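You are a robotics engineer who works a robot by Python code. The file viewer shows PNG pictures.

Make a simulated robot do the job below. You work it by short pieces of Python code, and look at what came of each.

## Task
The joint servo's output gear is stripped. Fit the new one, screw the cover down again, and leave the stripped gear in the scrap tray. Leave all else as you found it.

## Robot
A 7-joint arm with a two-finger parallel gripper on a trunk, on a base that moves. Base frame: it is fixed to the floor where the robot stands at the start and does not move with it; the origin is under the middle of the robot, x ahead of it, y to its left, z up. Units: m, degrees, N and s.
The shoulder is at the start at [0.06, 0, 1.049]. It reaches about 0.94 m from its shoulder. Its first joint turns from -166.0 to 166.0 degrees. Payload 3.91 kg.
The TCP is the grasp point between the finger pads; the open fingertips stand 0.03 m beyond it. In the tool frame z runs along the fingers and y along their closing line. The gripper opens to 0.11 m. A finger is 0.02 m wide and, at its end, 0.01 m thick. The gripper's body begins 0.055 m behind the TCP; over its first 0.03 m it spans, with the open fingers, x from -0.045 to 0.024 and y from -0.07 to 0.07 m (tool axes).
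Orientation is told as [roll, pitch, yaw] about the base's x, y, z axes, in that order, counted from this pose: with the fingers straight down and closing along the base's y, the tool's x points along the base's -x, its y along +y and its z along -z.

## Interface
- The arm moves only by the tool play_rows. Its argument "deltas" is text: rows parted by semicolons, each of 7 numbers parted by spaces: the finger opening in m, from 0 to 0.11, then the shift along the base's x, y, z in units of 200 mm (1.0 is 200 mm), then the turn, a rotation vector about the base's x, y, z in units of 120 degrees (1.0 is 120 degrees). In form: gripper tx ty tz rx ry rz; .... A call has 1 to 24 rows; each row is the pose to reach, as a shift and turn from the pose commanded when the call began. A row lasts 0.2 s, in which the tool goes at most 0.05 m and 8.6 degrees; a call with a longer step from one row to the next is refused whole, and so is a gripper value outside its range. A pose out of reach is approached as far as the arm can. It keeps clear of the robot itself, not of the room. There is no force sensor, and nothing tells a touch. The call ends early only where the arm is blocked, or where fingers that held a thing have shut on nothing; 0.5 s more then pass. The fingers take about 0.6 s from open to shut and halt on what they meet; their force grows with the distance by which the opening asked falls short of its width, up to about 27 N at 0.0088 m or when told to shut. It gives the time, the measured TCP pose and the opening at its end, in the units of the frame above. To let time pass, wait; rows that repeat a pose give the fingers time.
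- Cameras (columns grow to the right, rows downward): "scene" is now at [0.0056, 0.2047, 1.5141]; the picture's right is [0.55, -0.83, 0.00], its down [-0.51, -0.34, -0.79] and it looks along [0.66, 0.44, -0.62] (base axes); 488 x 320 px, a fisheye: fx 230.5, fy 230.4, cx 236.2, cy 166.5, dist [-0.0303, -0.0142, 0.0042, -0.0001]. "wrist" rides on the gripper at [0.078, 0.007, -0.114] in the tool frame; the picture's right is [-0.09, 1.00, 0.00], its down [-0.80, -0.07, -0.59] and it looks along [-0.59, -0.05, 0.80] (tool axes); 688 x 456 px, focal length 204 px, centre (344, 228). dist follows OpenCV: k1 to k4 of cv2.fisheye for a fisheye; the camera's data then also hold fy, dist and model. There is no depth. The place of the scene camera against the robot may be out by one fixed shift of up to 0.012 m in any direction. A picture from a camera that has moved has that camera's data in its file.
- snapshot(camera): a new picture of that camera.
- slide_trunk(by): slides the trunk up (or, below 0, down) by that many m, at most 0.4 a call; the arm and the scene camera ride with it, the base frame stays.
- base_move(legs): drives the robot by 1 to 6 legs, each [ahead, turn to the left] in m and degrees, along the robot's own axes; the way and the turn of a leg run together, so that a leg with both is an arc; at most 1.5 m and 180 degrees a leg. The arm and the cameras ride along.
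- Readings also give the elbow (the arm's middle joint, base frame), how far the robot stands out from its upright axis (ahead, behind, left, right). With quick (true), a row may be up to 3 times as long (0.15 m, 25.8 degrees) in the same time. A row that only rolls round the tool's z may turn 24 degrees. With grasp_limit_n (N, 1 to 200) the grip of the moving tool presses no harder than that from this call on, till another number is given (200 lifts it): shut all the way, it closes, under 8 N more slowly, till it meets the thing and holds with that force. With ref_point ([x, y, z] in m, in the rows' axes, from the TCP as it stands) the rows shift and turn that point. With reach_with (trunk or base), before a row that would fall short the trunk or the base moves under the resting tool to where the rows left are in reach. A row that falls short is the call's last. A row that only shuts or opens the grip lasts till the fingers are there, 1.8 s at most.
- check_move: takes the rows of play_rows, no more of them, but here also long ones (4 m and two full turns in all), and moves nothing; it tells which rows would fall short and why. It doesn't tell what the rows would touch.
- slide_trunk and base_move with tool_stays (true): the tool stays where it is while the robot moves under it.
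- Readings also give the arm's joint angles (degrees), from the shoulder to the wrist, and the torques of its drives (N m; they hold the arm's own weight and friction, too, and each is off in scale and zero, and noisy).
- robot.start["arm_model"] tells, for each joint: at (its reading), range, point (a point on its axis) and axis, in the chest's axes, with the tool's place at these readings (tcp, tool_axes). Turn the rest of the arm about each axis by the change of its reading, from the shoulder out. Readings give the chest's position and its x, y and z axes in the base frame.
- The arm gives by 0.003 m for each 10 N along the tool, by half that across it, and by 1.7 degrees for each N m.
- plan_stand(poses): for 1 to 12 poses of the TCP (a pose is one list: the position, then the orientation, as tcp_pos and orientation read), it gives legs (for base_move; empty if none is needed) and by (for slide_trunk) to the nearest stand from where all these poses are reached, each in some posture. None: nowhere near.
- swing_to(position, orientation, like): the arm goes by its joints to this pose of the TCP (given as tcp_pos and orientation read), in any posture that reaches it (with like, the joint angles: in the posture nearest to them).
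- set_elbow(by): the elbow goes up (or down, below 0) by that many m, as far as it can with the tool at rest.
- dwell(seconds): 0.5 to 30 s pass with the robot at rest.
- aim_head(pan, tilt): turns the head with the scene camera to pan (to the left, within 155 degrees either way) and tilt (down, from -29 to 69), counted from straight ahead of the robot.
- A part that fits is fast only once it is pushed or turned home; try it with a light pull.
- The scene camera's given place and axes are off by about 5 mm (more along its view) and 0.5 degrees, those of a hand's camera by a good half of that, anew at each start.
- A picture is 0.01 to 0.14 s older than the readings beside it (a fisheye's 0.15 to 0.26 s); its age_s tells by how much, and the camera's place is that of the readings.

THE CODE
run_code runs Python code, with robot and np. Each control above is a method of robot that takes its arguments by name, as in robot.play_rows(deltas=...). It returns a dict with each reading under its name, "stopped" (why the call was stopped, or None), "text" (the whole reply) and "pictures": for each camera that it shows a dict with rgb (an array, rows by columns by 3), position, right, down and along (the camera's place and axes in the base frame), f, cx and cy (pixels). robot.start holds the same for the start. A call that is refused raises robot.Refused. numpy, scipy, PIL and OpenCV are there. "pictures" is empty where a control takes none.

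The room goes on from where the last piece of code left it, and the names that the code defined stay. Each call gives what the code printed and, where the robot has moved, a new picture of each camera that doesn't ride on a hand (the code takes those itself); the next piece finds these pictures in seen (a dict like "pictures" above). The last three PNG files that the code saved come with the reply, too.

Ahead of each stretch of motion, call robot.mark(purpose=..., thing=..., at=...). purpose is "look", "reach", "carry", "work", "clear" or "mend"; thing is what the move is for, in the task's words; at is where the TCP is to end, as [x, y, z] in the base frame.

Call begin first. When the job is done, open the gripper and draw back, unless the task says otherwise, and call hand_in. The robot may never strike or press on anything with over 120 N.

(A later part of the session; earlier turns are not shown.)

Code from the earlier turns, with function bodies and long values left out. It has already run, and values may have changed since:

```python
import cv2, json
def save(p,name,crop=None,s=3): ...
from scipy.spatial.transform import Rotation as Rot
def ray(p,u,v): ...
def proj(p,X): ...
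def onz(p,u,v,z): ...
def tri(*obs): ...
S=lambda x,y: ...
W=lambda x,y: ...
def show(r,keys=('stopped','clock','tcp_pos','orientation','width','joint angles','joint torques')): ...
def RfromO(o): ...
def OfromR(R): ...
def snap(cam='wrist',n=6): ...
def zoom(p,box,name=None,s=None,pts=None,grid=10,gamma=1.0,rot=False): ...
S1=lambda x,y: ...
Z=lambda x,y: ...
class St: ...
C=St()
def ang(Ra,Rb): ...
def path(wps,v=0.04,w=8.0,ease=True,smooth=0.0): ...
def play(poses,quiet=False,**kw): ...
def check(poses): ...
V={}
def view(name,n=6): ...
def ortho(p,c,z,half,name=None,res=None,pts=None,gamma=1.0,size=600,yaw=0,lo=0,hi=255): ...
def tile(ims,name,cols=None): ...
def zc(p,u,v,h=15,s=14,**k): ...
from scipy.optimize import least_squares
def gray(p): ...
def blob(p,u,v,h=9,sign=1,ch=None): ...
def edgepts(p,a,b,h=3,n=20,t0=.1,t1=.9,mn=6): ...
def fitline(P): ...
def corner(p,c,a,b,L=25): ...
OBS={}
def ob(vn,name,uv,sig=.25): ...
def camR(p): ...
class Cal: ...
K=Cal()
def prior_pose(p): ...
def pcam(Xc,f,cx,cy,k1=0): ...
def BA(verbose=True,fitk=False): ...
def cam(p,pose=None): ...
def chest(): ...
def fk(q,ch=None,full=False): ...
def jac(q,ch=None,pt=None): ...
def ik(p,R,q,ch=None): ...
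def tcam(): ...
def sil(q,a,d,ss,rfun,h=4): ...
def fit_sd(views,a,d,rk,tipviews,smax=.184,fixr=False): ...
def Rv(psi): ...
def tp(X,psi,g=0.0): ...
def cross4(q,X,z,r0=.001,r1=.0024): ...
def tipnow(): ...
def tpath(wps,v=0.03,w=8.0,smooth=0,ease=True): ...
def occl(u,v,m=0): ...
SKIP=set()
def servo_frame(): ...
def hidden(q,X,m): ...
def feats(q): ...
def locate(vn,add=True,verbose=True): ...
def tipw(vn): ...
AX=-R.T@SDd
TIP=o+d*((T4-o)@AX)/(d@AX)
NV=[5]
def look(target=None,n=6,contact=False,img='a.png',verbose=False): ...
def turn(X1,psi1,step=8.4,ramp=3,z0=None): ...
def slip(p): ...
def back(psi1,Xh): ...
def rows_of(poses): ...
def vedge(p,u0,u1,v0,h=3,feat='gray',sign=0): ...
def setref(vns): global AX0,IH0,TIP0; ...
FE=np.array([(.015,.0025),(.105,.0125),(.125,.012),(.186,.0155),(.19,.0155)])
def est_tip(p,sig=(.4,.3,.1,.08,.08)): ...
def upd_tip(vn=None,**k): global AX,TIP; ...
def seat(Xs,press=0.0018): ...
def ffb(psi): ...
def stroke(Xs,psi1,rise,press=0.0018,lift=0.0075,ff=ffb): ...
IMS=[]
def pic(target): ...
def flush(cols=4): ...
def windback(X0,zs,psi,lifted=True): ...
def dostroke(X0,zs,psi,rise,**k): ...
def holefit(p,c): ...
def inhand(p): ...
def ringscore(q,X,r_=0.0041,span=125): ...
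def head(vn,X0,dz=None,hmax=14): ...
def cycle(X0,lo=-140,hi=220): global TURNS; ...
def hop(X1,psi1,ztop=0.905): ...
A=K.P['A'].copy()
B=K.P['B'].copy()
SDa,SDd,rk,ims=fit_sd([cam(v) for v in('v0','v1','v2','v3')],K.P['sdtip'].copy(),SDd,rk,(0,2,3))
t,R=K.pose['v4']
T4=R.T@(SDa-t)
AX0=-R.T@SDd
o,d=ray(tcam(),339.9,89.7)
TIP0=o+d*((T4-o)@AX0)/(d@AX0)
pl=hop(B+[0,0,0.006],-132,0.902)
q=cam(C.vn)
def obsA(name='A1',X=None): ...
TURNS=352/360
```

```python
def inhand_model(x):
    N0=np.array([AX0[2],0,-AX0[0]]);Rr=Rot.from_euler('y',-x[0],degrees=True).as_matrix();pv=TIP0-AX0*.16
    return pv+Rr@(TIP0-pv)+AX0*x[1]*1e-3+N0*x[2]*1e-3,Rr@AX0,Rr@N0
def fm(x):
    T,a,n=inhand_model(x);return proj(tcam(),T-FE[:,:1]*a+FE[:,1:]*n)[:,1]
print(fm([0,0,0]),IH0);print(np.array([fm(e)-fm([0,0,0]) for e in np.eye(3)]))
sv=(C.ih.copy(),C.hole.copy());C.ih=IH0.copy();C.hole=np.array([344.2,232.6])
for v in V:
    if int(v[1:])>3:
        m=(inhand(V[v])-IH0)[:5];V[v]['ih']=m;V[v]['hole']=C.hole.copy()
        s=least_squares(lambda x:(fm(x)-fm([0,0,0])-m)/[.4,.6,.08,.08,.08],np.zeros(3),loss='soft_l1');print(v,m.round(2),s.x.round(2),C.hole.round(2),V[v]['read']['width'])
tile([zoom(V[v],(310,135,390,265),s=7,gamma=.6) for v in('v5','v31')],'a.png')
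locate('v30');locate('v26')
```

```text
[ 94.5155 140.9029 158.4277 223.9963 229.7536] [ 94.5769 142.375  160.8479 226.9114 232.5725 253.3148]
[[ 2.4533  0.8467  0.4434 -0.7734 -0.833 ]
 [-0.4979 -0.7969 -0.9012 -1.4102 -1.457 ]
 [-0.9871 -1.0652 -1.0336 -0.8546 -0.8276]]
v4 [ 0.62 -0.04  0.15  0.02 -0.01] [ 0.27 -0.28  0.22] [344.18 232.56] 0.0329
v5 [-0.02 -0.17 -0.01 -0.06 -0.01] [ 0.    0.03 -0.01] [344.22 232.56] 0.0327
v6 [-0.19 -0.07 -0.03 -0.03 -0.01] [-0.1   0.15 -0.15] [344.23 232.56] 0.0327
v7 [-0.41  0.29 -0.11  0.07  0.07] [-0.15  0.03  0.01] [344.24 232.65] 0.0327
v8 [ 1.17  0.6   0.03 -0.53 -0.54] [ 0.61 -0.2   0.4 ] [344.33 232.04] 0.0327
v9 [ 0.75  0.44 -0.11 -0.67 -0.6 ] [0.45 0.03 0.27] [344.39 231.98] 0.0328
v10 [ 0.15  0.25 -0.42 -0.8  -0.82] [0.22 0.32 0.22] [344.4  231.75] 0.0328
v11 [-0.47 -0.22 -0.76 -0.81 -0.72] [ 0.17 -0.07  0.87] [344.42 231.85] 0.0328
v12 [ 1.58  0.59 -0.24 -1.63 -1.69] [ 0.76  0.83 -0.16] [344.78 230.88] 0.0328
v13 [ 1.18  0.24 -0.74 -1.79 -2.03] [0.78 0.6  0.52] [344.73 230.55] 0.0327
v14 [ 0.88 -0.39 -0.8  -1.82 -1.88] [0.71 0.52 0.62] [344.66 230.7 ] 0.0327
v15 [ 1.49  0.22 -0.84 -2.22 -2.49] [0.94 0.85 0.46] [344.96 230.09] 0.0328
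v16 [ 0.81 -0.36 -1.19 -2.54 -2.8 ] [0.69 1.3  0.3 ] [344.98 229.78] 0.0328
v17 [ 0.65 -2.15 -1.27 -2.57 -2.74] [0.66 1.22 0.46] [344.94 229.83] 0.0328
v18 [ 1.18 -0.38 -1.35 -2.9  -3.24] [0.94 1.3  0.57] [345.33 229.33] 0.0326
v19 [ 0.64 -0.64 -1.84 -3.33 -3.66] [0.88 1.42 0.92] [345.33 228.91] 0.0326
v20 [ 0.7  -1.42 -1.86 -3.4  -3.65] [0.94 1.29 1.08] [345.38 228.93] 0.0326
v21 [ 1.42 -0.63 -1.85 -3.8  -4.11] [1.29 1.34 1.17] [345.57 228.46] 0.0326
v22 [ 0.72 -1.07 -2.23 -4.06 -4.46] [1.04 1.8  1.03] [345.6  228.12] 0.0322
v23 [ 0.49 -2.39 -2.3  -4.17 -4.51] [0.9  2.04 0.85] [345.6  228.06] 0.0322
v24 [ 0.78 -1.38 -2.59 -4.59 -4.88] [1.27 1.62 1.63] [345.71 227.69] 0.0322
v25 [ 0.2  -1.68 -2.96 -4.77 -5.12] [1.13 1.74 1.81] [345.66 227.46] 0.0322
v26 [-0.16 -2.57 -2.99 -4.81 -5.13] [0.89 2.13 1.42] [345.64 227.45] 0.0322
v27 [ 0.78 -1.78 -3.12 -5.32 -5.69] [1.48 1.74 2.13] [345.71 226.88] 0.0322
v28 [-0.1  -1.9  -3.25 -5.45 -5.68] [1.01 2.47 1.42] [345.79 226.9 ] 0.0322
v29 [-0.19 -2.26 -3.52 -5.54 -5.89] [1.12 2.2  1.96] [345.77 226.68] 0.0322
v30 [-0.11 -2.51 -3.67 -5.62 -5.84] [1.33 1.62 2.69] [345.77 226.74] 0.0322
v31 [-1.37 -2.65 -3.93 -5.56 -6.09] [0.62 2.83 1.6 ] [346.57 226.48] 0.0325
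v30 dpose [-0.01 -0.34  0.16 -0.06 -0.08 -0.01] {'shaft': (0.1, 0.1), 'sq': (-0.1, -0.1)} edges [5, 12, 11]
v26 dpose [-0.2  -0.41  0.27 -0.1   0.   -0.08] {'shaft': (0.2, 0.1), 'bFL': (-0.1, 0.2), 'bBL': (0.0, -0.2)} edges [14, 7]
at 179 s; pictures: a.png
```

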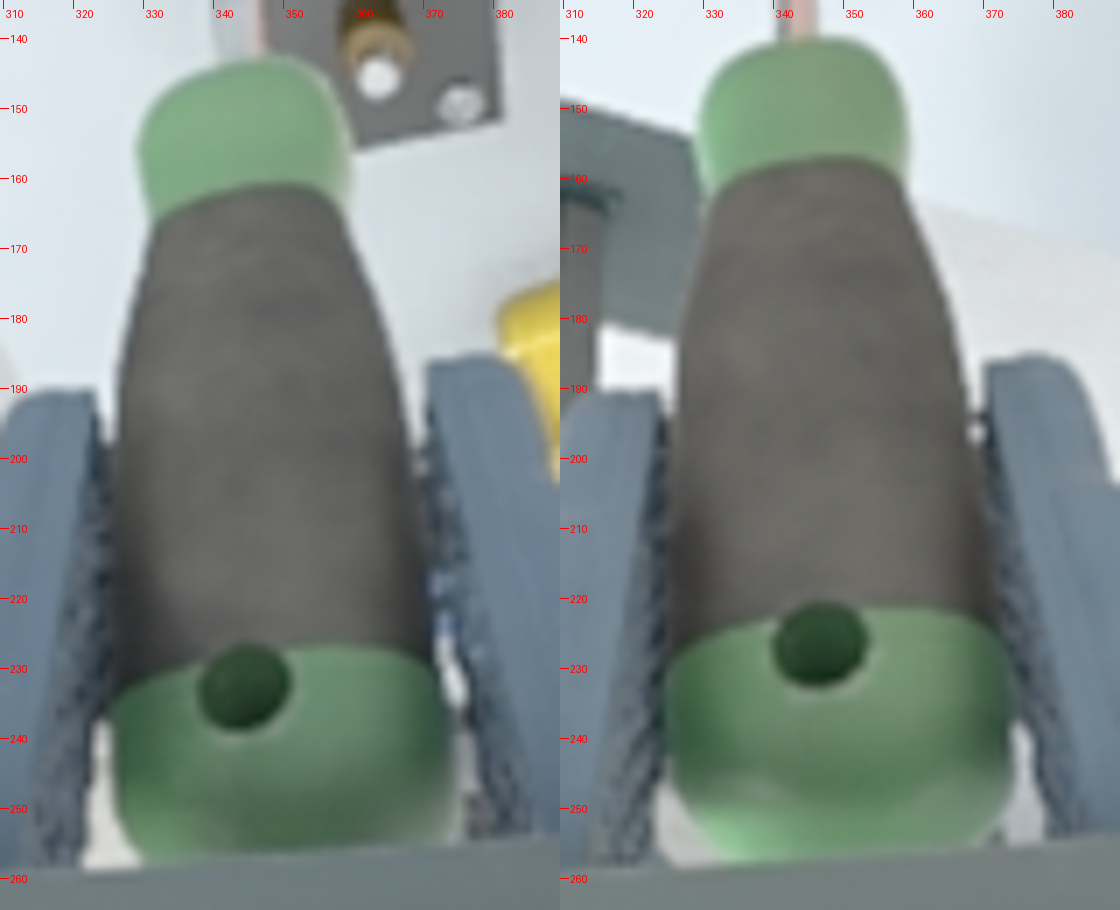

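```python
def est_tip(p,sig=(.35,.7,.1,.08,.08)):
    if 'ih' not in p: p['ih']=(inhand(p)-IH0)[:5];p['hole']=C.hole.copy()
    m=p['ih'];f0=fm([0,0,0])
    s=least_squares(lambda x:np.r_[(fm(x)-f0-m)/sig,(x[2]-.9*x[1])/.4],np.zeros(3),loss='soft_l1')
    T,a,n=inhand_model(s.x);print('  in hand',m.round(2),'pivot,slide,lat',s.x.round(2),'hole u %.1f'%p['hole'][0]);return T,a
upd_tip()
def cycle(X0,lo=-140,hi=220):
    global TURNS
    zs=X0[2]-0.0022+TURNS*0.00067
    windback(X0,zs+0.0003,lo);h=dostroke(X0,zs,hi,0.0007*(hi-lo)/360);TURNS+=(hi-lo)/360
    print('== turns %.2f expected %.1f head %.1f'%(TURNS,TURNS*.7,h),C.last['joint angles']);return h
cycle(B);cycle(B);flush(3);obsA()
```

```text
in hand [-1.37 -2.65 -3.93 -5.56 -6.09] pivot,slide,lat [0.78 2.38 2.07] hole u 346.6
v32 tip [0.6578 0.4397 0.8795] bias [ 0.45 -0.05 -0.72] rel [ 0.45 -0.05  6.03] tilt [ 0.07 -0.12]
  in hand [-2.06 -3.07 -4.21 -5.77 -6.51] pivot,slide,lat [0.61 2.53 2.15] hole u 346.6
  hover rel [0.88 0.31 5.88] [-11.3, 36.4, -0.2, 73.3, -6.6, 92.2, 164.2]
v33 tip [0.6578 0.4397 0.8715] bias [ 1.04 -0.7   1.73] rel [ 0.5  -0.04 -1.93] tilt [ 0.13 -0.08]
  in hand [-1.88 -3.31 -4.22 -5.68 -6.31] pivot,slide,lat [0.64 2.5  2.17] hole u 346.9
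  seated rel [ 0.54 -0.07 -1.9 ] [0.18, -13.6, -0.81, -5.19, -0.4, -0.04, 0.03]
v34 tip [0.6558 0.4382 0.8783] bias [-0.05 -0.37 -1.27] rel [-1.55 -1.47  4.89] tilt [-0.04  0.09]
  in hand [-1.96 -3.23 -4.28 -5.88 -6.75] pivot,slide,lat [0.66 2.57 2.2 ] hole u 347.7
v34 head rise -0.5 side -0.4 score 1.84
== turns 1.98 expected 1.4 head -0.5 [25.0, 56.8, 74.6, 73.9, -47.8, 108.5, -164.1]
v35 tip [0.6583 0.4393 0.88  ] bias [ 1.   -0.42 -0.85] rel [ 1.   -0.42  6.57] tilt [ 0.04 -0.04]
  in hand [-2.56 -3.61 -4.76 -6.09 -6.94] pivot,slide,lat [0.52 2.77 2.41] hole u 347.6
  hover rel [ 1.48 -0.02  6.38] [-10.0, 36.5, 1.7, 72.9, -7.6, 92.7, 164.8]
v36 tip [0.658  0.4393 0.8717] bias [ 1.19 -1.07  1.28] rel [ 0.66 -0.4  -1.71] tilt [0.29 0.01]
  in hand [-2.46 -3.74 -4.83 -6.12 -6.82] pivot,slide,lat [0.56 2.79 2.46] hole u 347.7
  seated rel [ 0.7  -0.44 -1.73] [0.72, -13.94, -0.31, -4.66, -0.08, -0.1, 0.0]
v37 tip [0.6561 0.4373 0.8788] bias [ 0.25 -1.3  -1.48] rel [-1.25 -2.4   5.35] tilt [ 0.13 -0.24]
  in hand [-1.93 -3.51 -4.82 -6.56 -7.59] pivot,slide,lat [0.83 2.88 2.51] hole u 348.0
v37 head rise 1.1 side 0.2 score 2.29
== turns 2.98 expected 2.1 head 1.1 [25.1, 57.6, 75.9, 73.8, -48.9, 109.6, -163.2]
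A1 [0.1  0.07 4.38] 6 0.0002
at 221 s; pictures: scene, a.png
```

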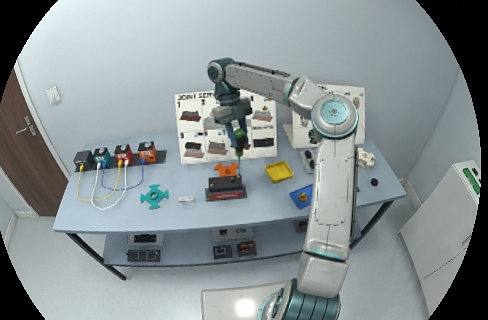

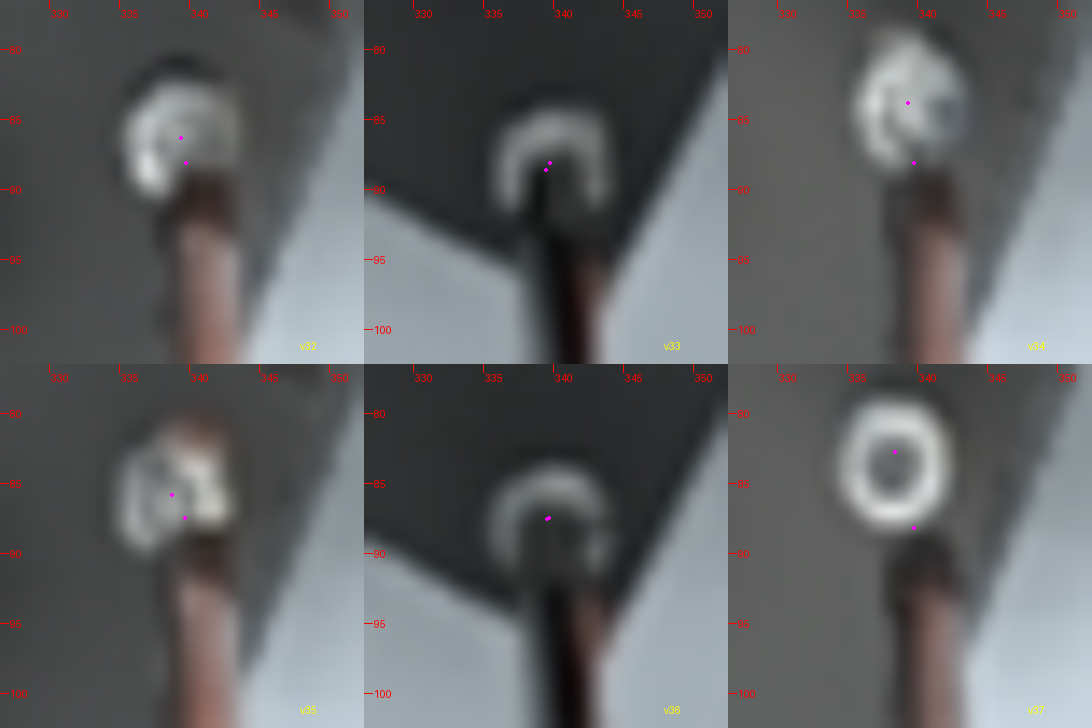

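```python
FFT=dict(A=([-145,0,110,150,220],[.5,.4,-.3,0,.5],[.1,-.7,-.2,0,.5]),B=([-145,30,110,150,220],[.5,.8,0,0,.2],[-.2,-.7,-.3,-.2,-.3]))
CUR='B'
def ffb(psi):
    a,x,y=FFT[CUR];return np.array([np.interp(psi,a,x),np.interp(psi,a,y),0])*1e-3
stroke.__defaults__=(0.002,0.0085,ffb)
cycle(B);cycle(B);flush(3);obsA()
```

```text
v38 tip [0.657  0.4396 0.8809] bias [-0.33 -0.08 -0.68] rel [-0.33 -0.08  7.41] tilt [-0.3 -0. ]
  in hand [-2.53 -3.81 -5.16 -6.92 -7.8 ] pivot,slide,lat [0.69 3.04 2.64] hole u 348.0
  hover rel [0.07 0.26 7.25] [-9.1, 36.3, 3.2, 73.2, -8.0, 92.6, 165.3]
v39 tip [0.6578 0.4395 0.8727] bias [ 1.39 -0.64  1.79] rel [ 0.52 -0.17 -0.73] tilt [ 0.14 -0.02]
  in hand [-2.4  -3.99 -5.17 -6.93 -7.73] pivot,slide,lat [0.74 3.05 2.66] hole u 348.1
  seated rel [ 0.6  -0.24 -0.73] [0.2, -14.11, -0.23, -4.64, -0.23, 0.07, -0.06]
v40 tip [0.6557 0.4392 0.8804] bias [-1.24 -0.8  -1.55] rel [-1.64 -0.5   6.94] tilt [-0.33 -0.09]
  in hand [-1.31 -3.54 -5.07 -7.56 -8.6 ] pivot,slide,lat [1.24 3.14 2.72] hole u 348.2
v40 head rise 0.8 side -0.2 score 1.69
== turns 3.98 expected 2.8 head 0.8 [25.1, 58.4, 77.2, 73.2, -49.5, 110.5, -162.8]
v41 tip [0.6577 0.4395 0.8822] bias [ 0.42 -0.22 -0.02] rel [ 0.42 -0.22  8.74] tilt [0.07 0.03]
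  in hand [-1.61 -3.81 -5.41 -7.73 -8.83] pivot,slide,lat [1.19 3.29 2.88] hole u 348.2
  hover rel [ 0.64 -0.04  8.59] [-8.0, 35.9, 4.8, 73.5, -8.7, 92.2, 165.8]
v42 tip [0.6577 0.4397 0.8744] bias [ 1.28 -0.49  2.77] rel [ 0.42 -0.01  0.92] tilt [ 0.13 -0.29]
  in hand [ 0.38 -4.08 -5.57 -7.84 -8.79] pivot,slide,lat [1.57 3.26 3.08] hole u 348.2
  seated rel [ 1.04 -0.61  0.96] [0.67, -12.44, -0.07, -3.78, 0.24, 0.07, -0.01]
v43 tip [0.6567 0.4395 0.8825] bias [-0.25 -0.47 -0.12] rel [-0.65 -0.17  9.04] tilt [-0.07  0.05]
  in hand [-0.47 -3.63 -5.36 -8.58 -9.53] pivot,slide,lat [1.73 3.42 2.98] hole u 348.3
v43 head rise 2.9 side -0.2 score 1.92
== turns 4.98 expected 3.5 head 2.9 [25.8, 58.6, 78.5, 73.9, -50.2, 110.3, -162.3]
A1 [0.1  0.1  4.37] 9 0.0002
at 263 s; pictures: scene, a.png
```

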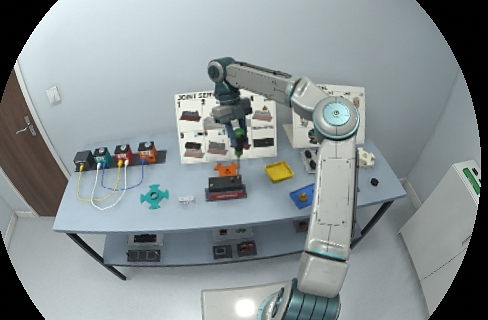

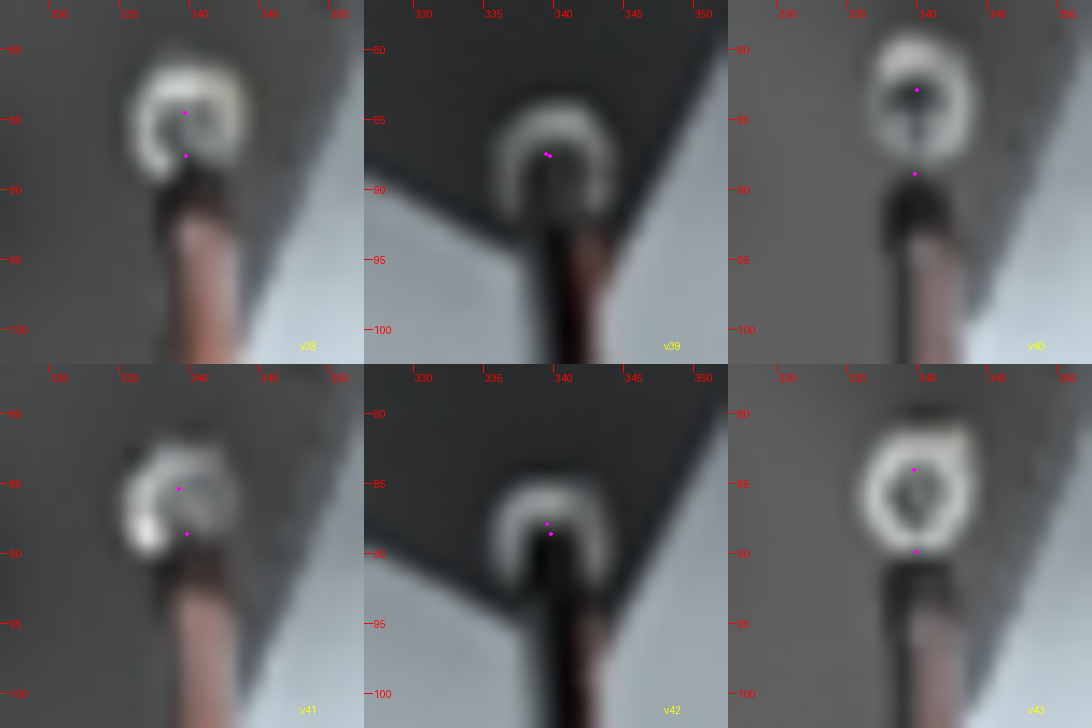

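```python
for i in range(2):
    h=cycle(B)
    if h>TURNS*.7+2.5:break
flush(3)
```

```text
v44 tip [0.658  0.4386 0.8815] bias [ 0.71 -1.09 -1.36] rel [ 0.71 -1.09  8.08] tilt [ 0.02 -0.06]
  in hand [-1.32 -4.   -5.85 -8.75 -9.78] pivot,slide,lat [1.49 3.61 3.17] hole u 348.2
  hover rel [ 1.37 -0.53  7.89] [-7.3, 35.6, 5.8, 74.2, -9.2, 91.4, 166.3]
v45 tip [0.6577 0.44   0.8748] bias [ 1.29 -0.16  2.52] rel [0.42 0.32 1.34] tilt [ 0.34 -0.04]
  in hand [-1.2  -4.2  -5.91 -8.69 -9.75] pivot,slide,lat [1.55 3.65 3.22] hole u 348.2
  seated rel [0.51 0.23 1.31] [0.85, -12.74, -0.22, -3.43, 0.1, 0.27, -0.1]
v46 tip [0.6566 0.4405 0.8819] bias [-0.29  0.45 -1.41] rel [-0.69  0.75  8.43] tilt [0.08 0.18]
  in hand [ -1.47  -4.37  -6.06  -8.92 -10.08] pivot,slide,lat [1.48 3.72 3.27] hole u 348.2
v46 head rise 2.5 side -0.2 score 1.98
== turns 5.98 expected 4.2 head 2.5 [26.2, 59.6, 80.6, 74.2, -51.6, 111.0, -161.3]
v47 tip [0.6577 0.439  0.8826] bias [ 0.34 -0.71 -0.99] rel [ 0.34 -0.71  9.12] tilt [-0.11  0.09]
  in hand [ -2.14  -4.63  -6.43  -9.41 -10.49] pivot,slide,lat [1.35 3.92 3.4 ] hole u 348.2
  hover rel [ 0.73 -0.38  8.93] [-6.4, 35.8, 7.3, 73.7, -9.8, 92.2, 166.8]
v48 tip [0.6577 0.4395 0.8746] bias [ 1.29 -0.73  1.61] rel [ 0.42 -0.25  1.1 ] tilt [0.06 0.07]
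  in hand [ -3.53  -4.81  -6.56  -9.42 -10.43] pivot,slide,lat [1.13 4.01 3.39] hole u 348.2
  seated rel [-0.01  0.16  1.01] [0.1, -13.06, -0.42, -4.72, -0.22, 0.29, 0.04]
v49 tip [0.6575 0.4384 0.8843] bias [ 0.55 -1.64  0.31] rel [ 0.15 -1.34 10.82] tilt [-0.11  0.09]
  in hand [ -2.5   -5.08  -6.85  -9.7  -10.73] pivot,slide,lat [1.29 4.1  3.61] hole u 348.1
v49 head rise 4.1 side -0.4 score 2.08
== turns 6.98 expected 4.9 head 4.1 [25.9, 58.2, 78.2, 73.6, -49.9, 110.3, -162.7]
at 304 s; pictures: scene, a.png
```

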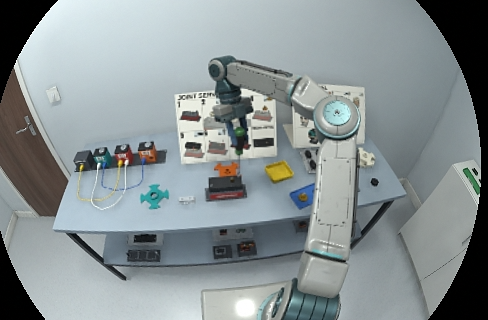

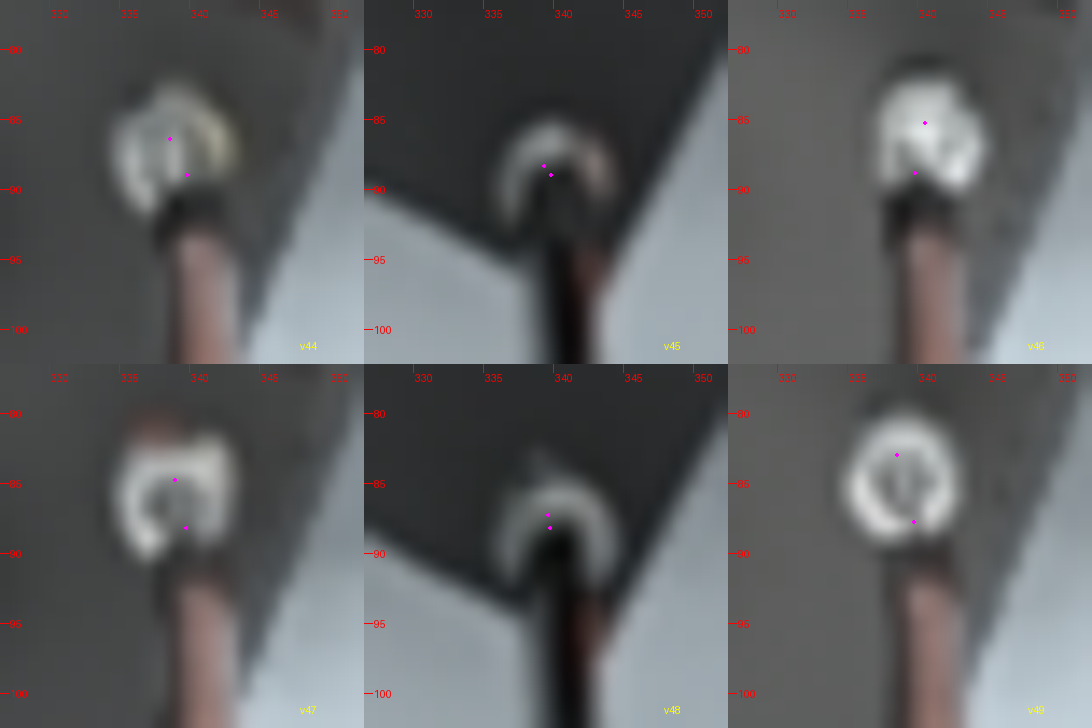

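```python
def bgmask():
    m=np.zeros((456,688),np.uint8);m[10:225,10:678]=255;m[70:,328:352]=0;m[128:,315:378]=0;m[170:,275:420]=0;return m
BRD=None
def depth_guess(q,u,v):
    o,n,l=servo_frame();X=onz(q,u,v,o[2])
    if abs((X-o)@n)<.029 and abs((X-o)@l)<.063: return X
    X=onz(q,u,v,.806);nn=X[0]*.971+X[1]*.2385
    if .6<nn<.9 and not hidden(q,X,.003): return X
def relpose(ref,vn):
    a,b=cam(ref),cam(vn);ga,gb=[gray(x).astype(np.uint8) for x in(a,b)]
    P=cv2.goodFeaturesToTrack(ga,200,.02,6,mask=bgmask())[:,0];X=[depth_guess(a,*u) for u in P];ok=[x is not None for x in X];P=P[ok];X=np.array([x for x in X if x is not None])
    Q0=proj(b,X).astype(np.float32);Q,st,_=cv2.calcOpticalFlowPyrLK(ga,gb,P,Q0.copy(),winSize=(11,11),maxLevel=0,flags=cv2.OPTFLOW_USE_INITIAL_FLOW,criteria=(3,50,1e-3))
    t0,R0_=K.pose[vn];mk=lambda x:(t0+x[:3]*1e-3,Rot.from_rotvec(x[3:],degrees=True).as_matrix()@R0_)
    s=least_squares(lambda x:np.r_[(proj(cam(V[vn],mk(x)),X)-Q).ravel()/.1,x[:3]/3,x[3:]/.5],np.zeros(6),loss='cauchy');return mk(s.x),len(X),np.median(np.abs(s.fun))*.1
for X0,ref,vs in((A,'v20',(14,17,20,23,26)),(B,'v39',(30,33,36,39,42,45,48))):
    for i in vs:
        v='v%d'%i;pose,n,e=relpose(ref,v);m=V[v]['ih'];T,_=est_tip(V[v]);sv=K.pose[v];K.pose[v]=pose
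        print(v,n,round(e,3),((pose[0]+pose[1]@T-X0)*1e3).round(2));head(v,X0);K.pose[v]=sv
```

```text
in hand [ 0.88 -0.39 -0.8  -1.82 -1.88] pivot,slide,lat [0.68 0.59 0.55] hole u 344.7
v14 29 0.164 [-0.87  0.31  0.73]
v14 head rise -0.5 side -0.2 score 1.54
  in hand [ 0.65 -2.15 -1.27 -2.57 -2.74] pivot,slide,lat [0.79 0.94 0.78] hole u 344.9
v17 29 0.202 [-0.46  0.19  1.12]
v17 head rise 0.6 side -0.8 score 1.69
  in hand [ 0.7  -1.42 -1.86 -3.4  -3.65] pivot,slide,lat [0.96 1.25 1.12] hole u 345.4
v20 29 0.0 [-0.1   0.22  1.63]
v20 head rise 0.8 side -0.4 score 1.65
  in hand [ 0.49 -2.39 -2.3  -4.17 -4.51] pivot,slide,lat [1.09 1.6  1.34] hole u 345.6
v23 29 0.05 [0.57 0.42 1.3 ]
v23 head rise 1.9 side -0.6 score 1.78
  in hand [-0.16 -2.57 -2.99 -4.81 -5.13] pivot,slide,lat [1.   1.91 1.67] hole u 345.6
v26 29 0.29 [0.32 0.87 1.86]
v26 head rise 3.0 side -0.8 score 1.62
  in hand [-0.11 -2.51 -3.67 -5.62 -5.84] pivot,slide,lat [1.08 2.16 2.06] hole u 345.8
v30 34 0.203 [ 0.48  0.23 -2.76]
v30 head rise -1.7 side -0.4 score 1.75
  in hand [-1.88 -3.31 -4.22 -5.68 -6.31] pivot,slide,lat [0.64 2.5  2.17] hole u 346.9
v33 34 0.062 [ 0.71 -0.12 -1.89]
v33 head rise -0.4 side -0.6 score 1.84
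  in hand [-2.46 -3.74 -4.83 -6.12 -6.82] pivot,slide,lat [0.56 2.79 2.46] hole u 347.7
v36 34 0.077 [ 0.62 -0.35 -0.88]
v36 head rise 0.9 side -0.2 score 1.60
  in hand [-2.4  -3.99 -5.17 -6.93 -7.73] pivot,slide,lat [0.74 3.05 2.66] hole u 348.1
v39 34 0.0 [ 0.6  -0.24 -0.73]
v39 head rise 0.5 side -0.6 score 1.74
  in hand [ 0.38 -4.08 -5.57 -7.84 -8.79] pivot,slide,lat [1.57 3.26 3.08] hole u 348.2
v42 34 0.058 [ 1.33 -0.78  0.28]
v42 head rise 1.7 side -0.4 score 1.85
  in hand [-1.2  -4.2  -5.91 -8.69 -9.75] pivot,slide,lat [1.55 3.65 3.22] hole u 348.2
v45 34 0.073 [0.87 0.09 1.33]
v45 head rise 2.9 side -0.8 score 1.71
  in hand [ -3.53  -4.81  -6.56  -9.42 -10.43] pivot,slide,lat [1.13 4.01 3.39] hole u 348.2
v48 34 0.069 [ 0.14 -0.03  1.17]
v48 head rise 4.1 side -0.6 score 1.58
at 304 s; pictures: none, as the robot has not moved
```

```python
def fine(ref,v,X0):
    pose,n,e=relpose(ref,v);T,_=est_tip(V[v]);sv=K.pose[v];K.pose[v]=pose
    print('FINE',v,n,round(e,3),((pose[0]+pose[1]@T-X0)*1e3).round(2));head(v,X0);K.pose[v]=sv
h=cycle(B);fine('v39','v%d'%(NV[0]-1),B);flush(3)
```

```text
v50 tip [0.6578 0.4391 0.8835] bias [ 0.43 -0.64 -0.78] rel [ 0.43 -0.64 10.  ] tilt [ 0.   -0.04]
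  in hand [ -3.18  -5.53  -7.19  -9.86 -10.99] pivot,slide,lat [1.09 4.24 3.72] hole u 348.2
  hover rel [ 0.95 -0.21  9.87] [-7.8, 35.6, 5.2, 73.6, -9.0, 92.5, 166.1]
v51 tip [0.6575 0.44   0.8752] bias [ 1.04 -0.23  1.55] rel [0.17 0.25 1.71] tilt [ 0.34 -0.22]
code31:8: RuntimeWarning: invalid value encountered in scalar divide
  w=np.clip(gr-.5*gr[i],0,None)*(np.abs(s-s[i])<2);out.append(w@s/w.sum())
  in hand [ -3.18  -5.66  -7.23  -9.88 -10.94] pivot,slide,lat [1.1  4.26 3.75] hole u 348.2
  seated rel [0.17 0.25 1.69] [0.68, -13.04, -0.02, -4.39, 0.09, 0.08, -0.01]
v52 tip [0.6577 0.4391 0.885 ] bias [ 0.79 -0.93  0.36] rel [ 0.39 -0.63 11.53] tilt [0.05 0.07]
  in hand [ -3.38  -5.72  -7.54 -10.28 -11.31] pivot,slide,lat [1.11 4.43 3.9 ] hole u 348.1
v52 head rise 3.8 side -0.4 score 2.25
== turns 7.98 expected 5.6 head 3.8 [26.1, 59.4, 80.2, 73.6, -51.3, 111.6, -161.9]
  in hand [ -3.18  -5.66  -7.23  -9.88 -10.94] pivot,slide,lat [1.1  4.26 3.75] hole u 348.2
FINE v51 34 0.039 [0.63 0.1  0.99]
v51 head rise 2.5 side -0.8 score 1.84
at 326 s; pictures: scene, a.png
```

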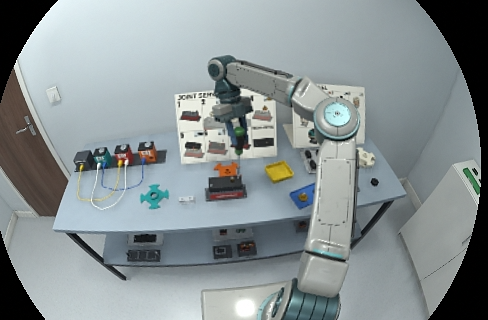

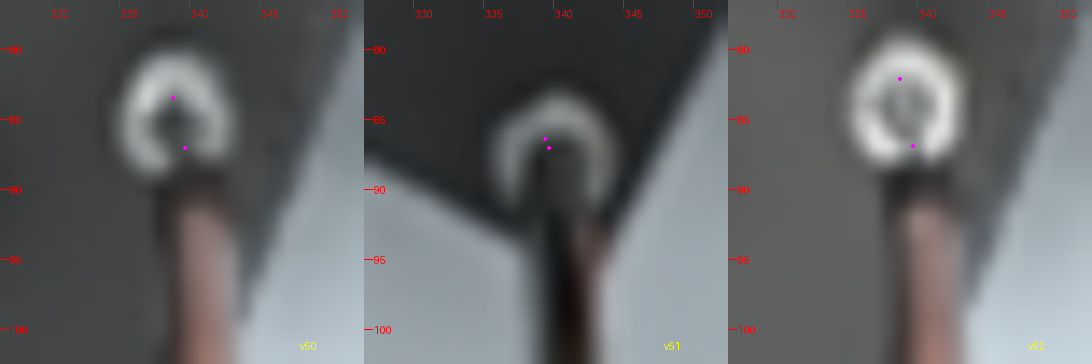

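```python
def sstep(x): t=np.clip(x,0,1);return t*t*(3-2*t)
def resample(fn,v=0.035,w=8.2,slow_end=True):
    S_=np.linspace(0,1,600);D=[fn(s) for s in S_];L=np.r_[0,np.cumsum([max(np.linalg.norm(a[0]-b[0])/v,ang(a[1],b[1])/w) for a,b in zip(D[1:],D[:-1])])]
    n=4
    while True:
        st=np.ones(n);st[0]=.5;st[-1]=.3;st[-2]=.7
        if st.sum()>=L[-1]:break
        n+=1
    return [fn(s) for s in np.interp(np.cumsum(st)/st.sum()*L[-1],L,S_)]
def lay_pose():
    beta=np.degrees(np.arctan2(AX[0],AX[2]));tilt=np.degrees(np.arcsin(SDd[2]));R=RfromO([0,90-beta-tilt-0.3,-75.7]);p=SDa-R@TIP
    low=min((p+R@np.array(c))[2] for c in([-.01,0,.03],[-.045,0,-.055]));print('lowest',low);p[2]+=max(0,0.8003-low);return p,R,90-beta-tilt-0.3
def lay_path():
    p,R,pit=lay_pose();X0=tipnow();X1=p+R@TIP+[0,0,0.018];psi0=C.psi;p0=OfromR(Rv(0))[1];dR=RfromO([0,p0,psi0]).T@C.R
    def fn(s):
        Rr=RfromO([0,p0+(pit-p0)*sstep((s-.6)/.38),psi0+(-75.7-psi0)*min(1,s/.85)])@Rot.from_rotvec(Rot.from_matrix(dR).as_rotvec()*(1-s)).as_matrix()
        X=X0+(X1-X0)*sstep((s-.15)/.5);X[2]=X0[2]+(0.915-X0[2])*sstep(s/.15)+(X1[2]-0.915)*sstep((s-.7)/.3)
        return (X-Rr@TIP,Rr,0)
    return resample(fn),(p,R)
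pl,(pL,RL)=lay_path();print(len(pl),pL,OfromR(RL));check(pl)
robot.mark(purpose='carry',thing='screwdriver',at=list(map(float,pL)))
play(pl[:22]);look(B,img=None,verbose=True);head(C.vn,A);head(C.vn,B);obsA();vmid=C.vn
check(pl[22:]+[(pL,RL,0)])
q=cam(C.vn);tile([zc(q,*proj(q,X)[0],13,14,pts=proj(q,[X,X+[0,0,.0044]])) for X in(A,B)],'a.png')
```

```text
lowest 0.8004467722422303
44 [0.5819 0.3279 0.8227] [ -0.     63.733 -75.7  ]
every row is in reach
t 330.4 tcp [0.558, 0.4891, 1.0961] [0.0, -22.5, 44.9] err mm [ 0.1 -0.5 -2.9] deg [-0.02 -0.08 -0.07] w 0.0315 
   q [45.4, 4.2, 63.7, 117.8, 3.3, 38.6, -17.6] tau [0.39, -6.06, -0.62, -7.33, 0.01, -0.38, -0.06]
v53 dpose [ 0.09  0.4  -0.13  0.02  0.09  0.14] {'shaft': (-0.1, 0.2), 'bFL': (-0.0, 0.2), 'bFR': (-0.2, -0.0), 'bBR': (0.2, 0.0), 'h1': (-0.1, 0.1), 'h2': (0.0, 0.0), 'sq': (-0.0, 0.0)} edges [12, 11, 14]
v53 tip [0.5612 0.4919 0.9133] bias [ 0.17  0.07 -1.72] rel [-96.16  52.19  39.82] tilt [ 0.07 -0.01]
v53 head rise 6.2 side 0.8 score 0.74
v53 head rise 3.7 side 0.4 score 1.77
A1 [0.1  0.08 4.37] 15 0.0002
every row is in reach
at 330 s; pictures: scene, a.png
```

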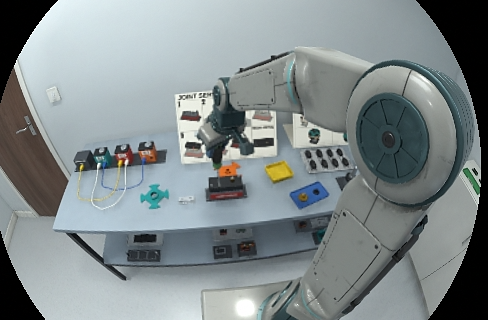

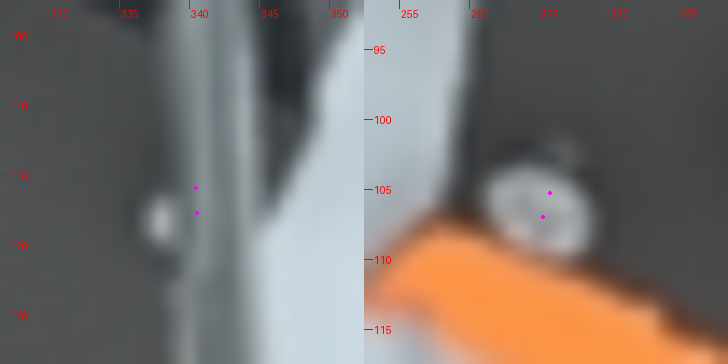

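```python
def sim(pl,every=4):
    q=np.array(C.last['joint angles'])
    for i,(p_,R_,g) in enumerate(pl):
        q=ik(p_,R_,q)
        if i%every==0 or i==len(pl)-1: P=fk(q,full=True)[2];print(i,q.round(0),P[3].round(2),P[5].round(2))
sim(pl[22:]+[(pL,RL,0)])
```

```text
0 [ 43.   2.  63. 119.   1.  38.  -6.] [0.22 0.27 1.43] [0.49 0.45 1.29]
4 [ 35.   4.  65. 118. -24.  46.  52.] [0.23 0.27 1.43] [0.46 0.5  1.29]
8 [ 27.  20.  58. 103. -26.  65.  76.] [0.32 0.25 1.4 ] [0.55 0.5  1.3 ]
12 [ 38.  29.  55. 101. -10.  66.  79.] [0.37 0.2  1.37] [0.64 0.39 1.25]
16 [ 58.  38.  56. 115.   7.  51.  73.] [0.37 0.1  1.34] [0.62 0.24 1.13]
20 [ 65.  67.  52. 111.   9.  50.  57.] [ 0.41 -0.01  1.17] [0.63 0.15 0.95]
22 [ 65.  72.  50. 109.   8.  49.  55.] [ 0.42 -0.01  1.15] [0.63 0.15 0.91]
at 330 s; pictures: none, as the robot has not moved
```

```python
play(pl[22:]+[(pL+[0,0,0.007],RL,0)]);q=look(None,img=None,verbose=True);upd_tip()
t,R=K.pose[C.vn];print((t-C.p)*1e3,tipw(C.vn)-SDa,R@AX+SDd)
zoom(q,(280,20,560,270),'a.png',s=4,grid=20,pts=proj(q,[A,B,A+[0,0,.0044],B+[0,0,.0044],SDa]))
tile([zc(q,*proj(q,X)[0],15,18,gamma=.7) for X in(A+[0,0,-.004],B)],'b.png')
```

```text
t 335.4 tcp [0.5827, 0.3272, 0.8309] [0.7, 63.8, -74.9] err mm [ 0.8 -0.7  1.2] deg [ 0.14 -0.28  0.17] w 0.0315 
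   q [64.1, 70.0, 49.7, 109.2, 9.9, 49.8, 53.8] tau [0.43, -19.0, 5.44, -0.08, 0.7, 0.75, 0.02]
v54 dpose [ 0.16 -0.04 -0.25  0.02 -0.02 -0.06] {'bFR': (-0.1, -0.0), 'bBR': (0.2, 0.2), 'h1': (0.0, 0.0), 'h2': (-0.0, 0.0), 'sq': (-0.1, -0.0)} edges [12, 14, 13]
v54 tip [0.5359 0.5049 0.8152] bias [ 0.12 -0.53  1.47] tilt [-14.4   55.33]
  in hand [ -3.46  -6.52  -7.8  -10.52 -11.74] pivot,slide,lat [1.16 4.58 4.04] hole u 348.0
[ 0.5369 -0.451   1.175 ] [ 0.0001 -0.0004  0.0085] [-0.0062 -0.0019 -0.0044]
at 335 s; pictures: scene, a.png, b.png
```

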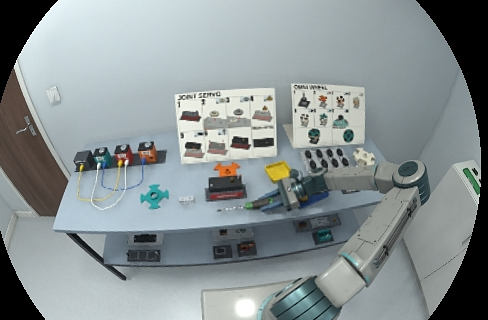

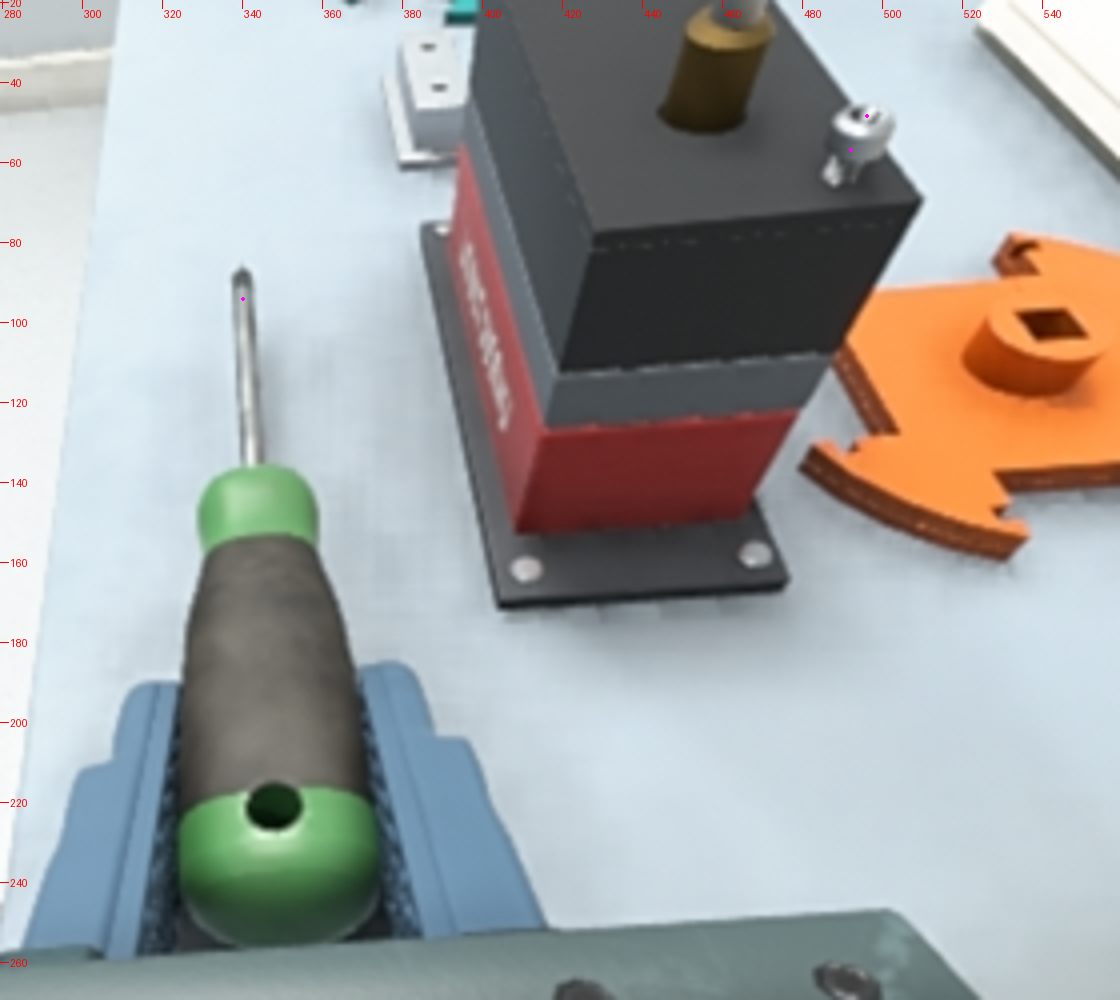

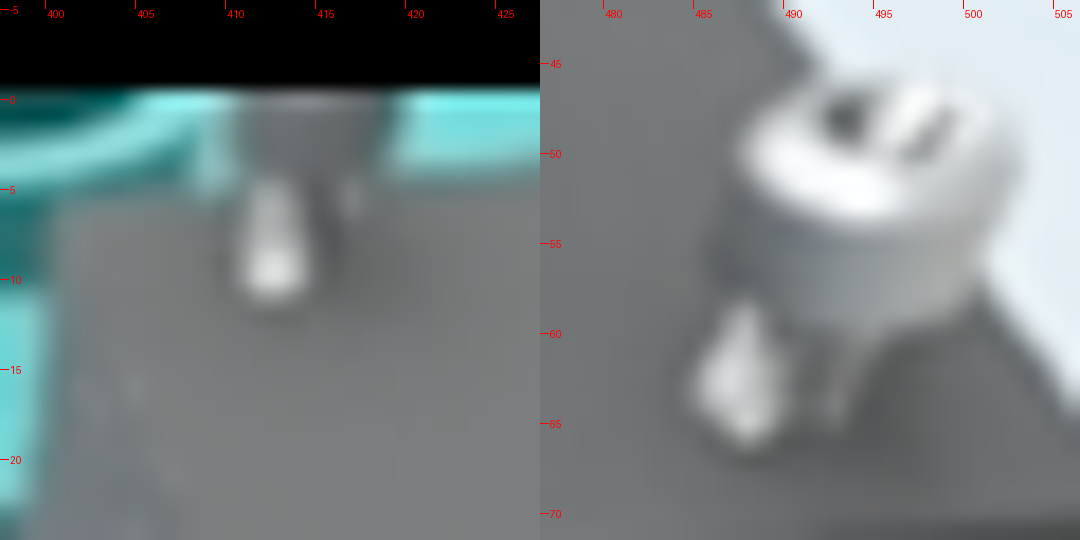

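```python
pL2=pL+[-0.0003,0.0003,-0.0007]
play([(pL2+[0,0,.003],RL,0),(pL2,RL,0)])
o_,n_,l_=servo_frame();YAW=np.degrees(np.arctan2(n_[1],n_[0]))-90;Rc=RfromO([0,0,YAW]);print(o_,YAW)
robot.mark(purpose='clear',thing='screwdriver',at=list(map(float,pL2+[0,0,.04])))
play([(pL2,RL,0.05),(pL2+[0,0,.012],RL,0.055),(pL2+[0.001,-0.004,.04],RL,0.06)]);HOLDING=None
q=look(None,img=None,verbose=True);zoom(q,(280,20,560,270),'a.png',s=4,grid=20,pts=proj(q,[A,B,A+[0,0,.004],B+[0,0,.004],SDa,K.P['sdhole']]))
tile([zc(q,*proj(q,X)[0],15,18,gamma=.7,pts=proj(q,[X,X+[0,0,.004]])) for X in(A,B)]+[zc(cam('v3'),*proj(cam('v3'),X)[0],15,18,gamma=.7,pts=proj(cam('v3'),[X,X+[0,0,.004]])) for X in(A,B)],'b.png',2)
ortho(cam('v0'),o_,0.802,0.36,'c.png',size=900,yaw=YAW+90,pts=[o_+a*n_+b*l_ for a in np.arange(-.15,.21,.05) for b in np.arange(-.3,.31,.05)])
```

```text
t 336.1 tcp [0.5817, 0.3272, 0.8227] [0.7, 63.7, -74.9] err mm [ 0.1 -1.   0.7] deg [ 0.05 -0.31  0.17] w 0.0315 
   q [63.7, 70.8, 49.1, 108.8, 9.7, 49.4, 53.3] tau [0.39, -18.7, 5.51, -0.02, 0.72, 0.79, -0.03]
[0.6304 0.4846 0.8699] -76.72851824081661
t 337.4 tcp [0.5814, 0.3241, 0.8622] [0.7, 63.6, -75.0] err mm [-1.2 -0.1  0.2] deg [-0.05 -0.33  0.07] w 0.0597 
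   q [65.4, 65.8, 51.4, 111.0, 11.9, 51.4, 54.8] tau [0.39, -17.63, 5.25, -0.8, 0.65, 0.82, -0.02]
v55 dpose [-1.17  0.16 -0.4  -0.05 -0.01  0.  ] {'shaft': (0.1, 0.3), 'bBR': (0.2, 0.1), 'h1': (-0.1, -0.2), 'h2': (-0.0, 0.1), 'sq': (-0.1, -0.0)} edges [7, 14, 14, 14]
v55 tip [0.5346 0.5016 0.8451] bias [-1.81 -0.26 -0.92] tilt [-14.34  55.32]
at 337 s; pictures: scene, a.png, b.png, c.png
```

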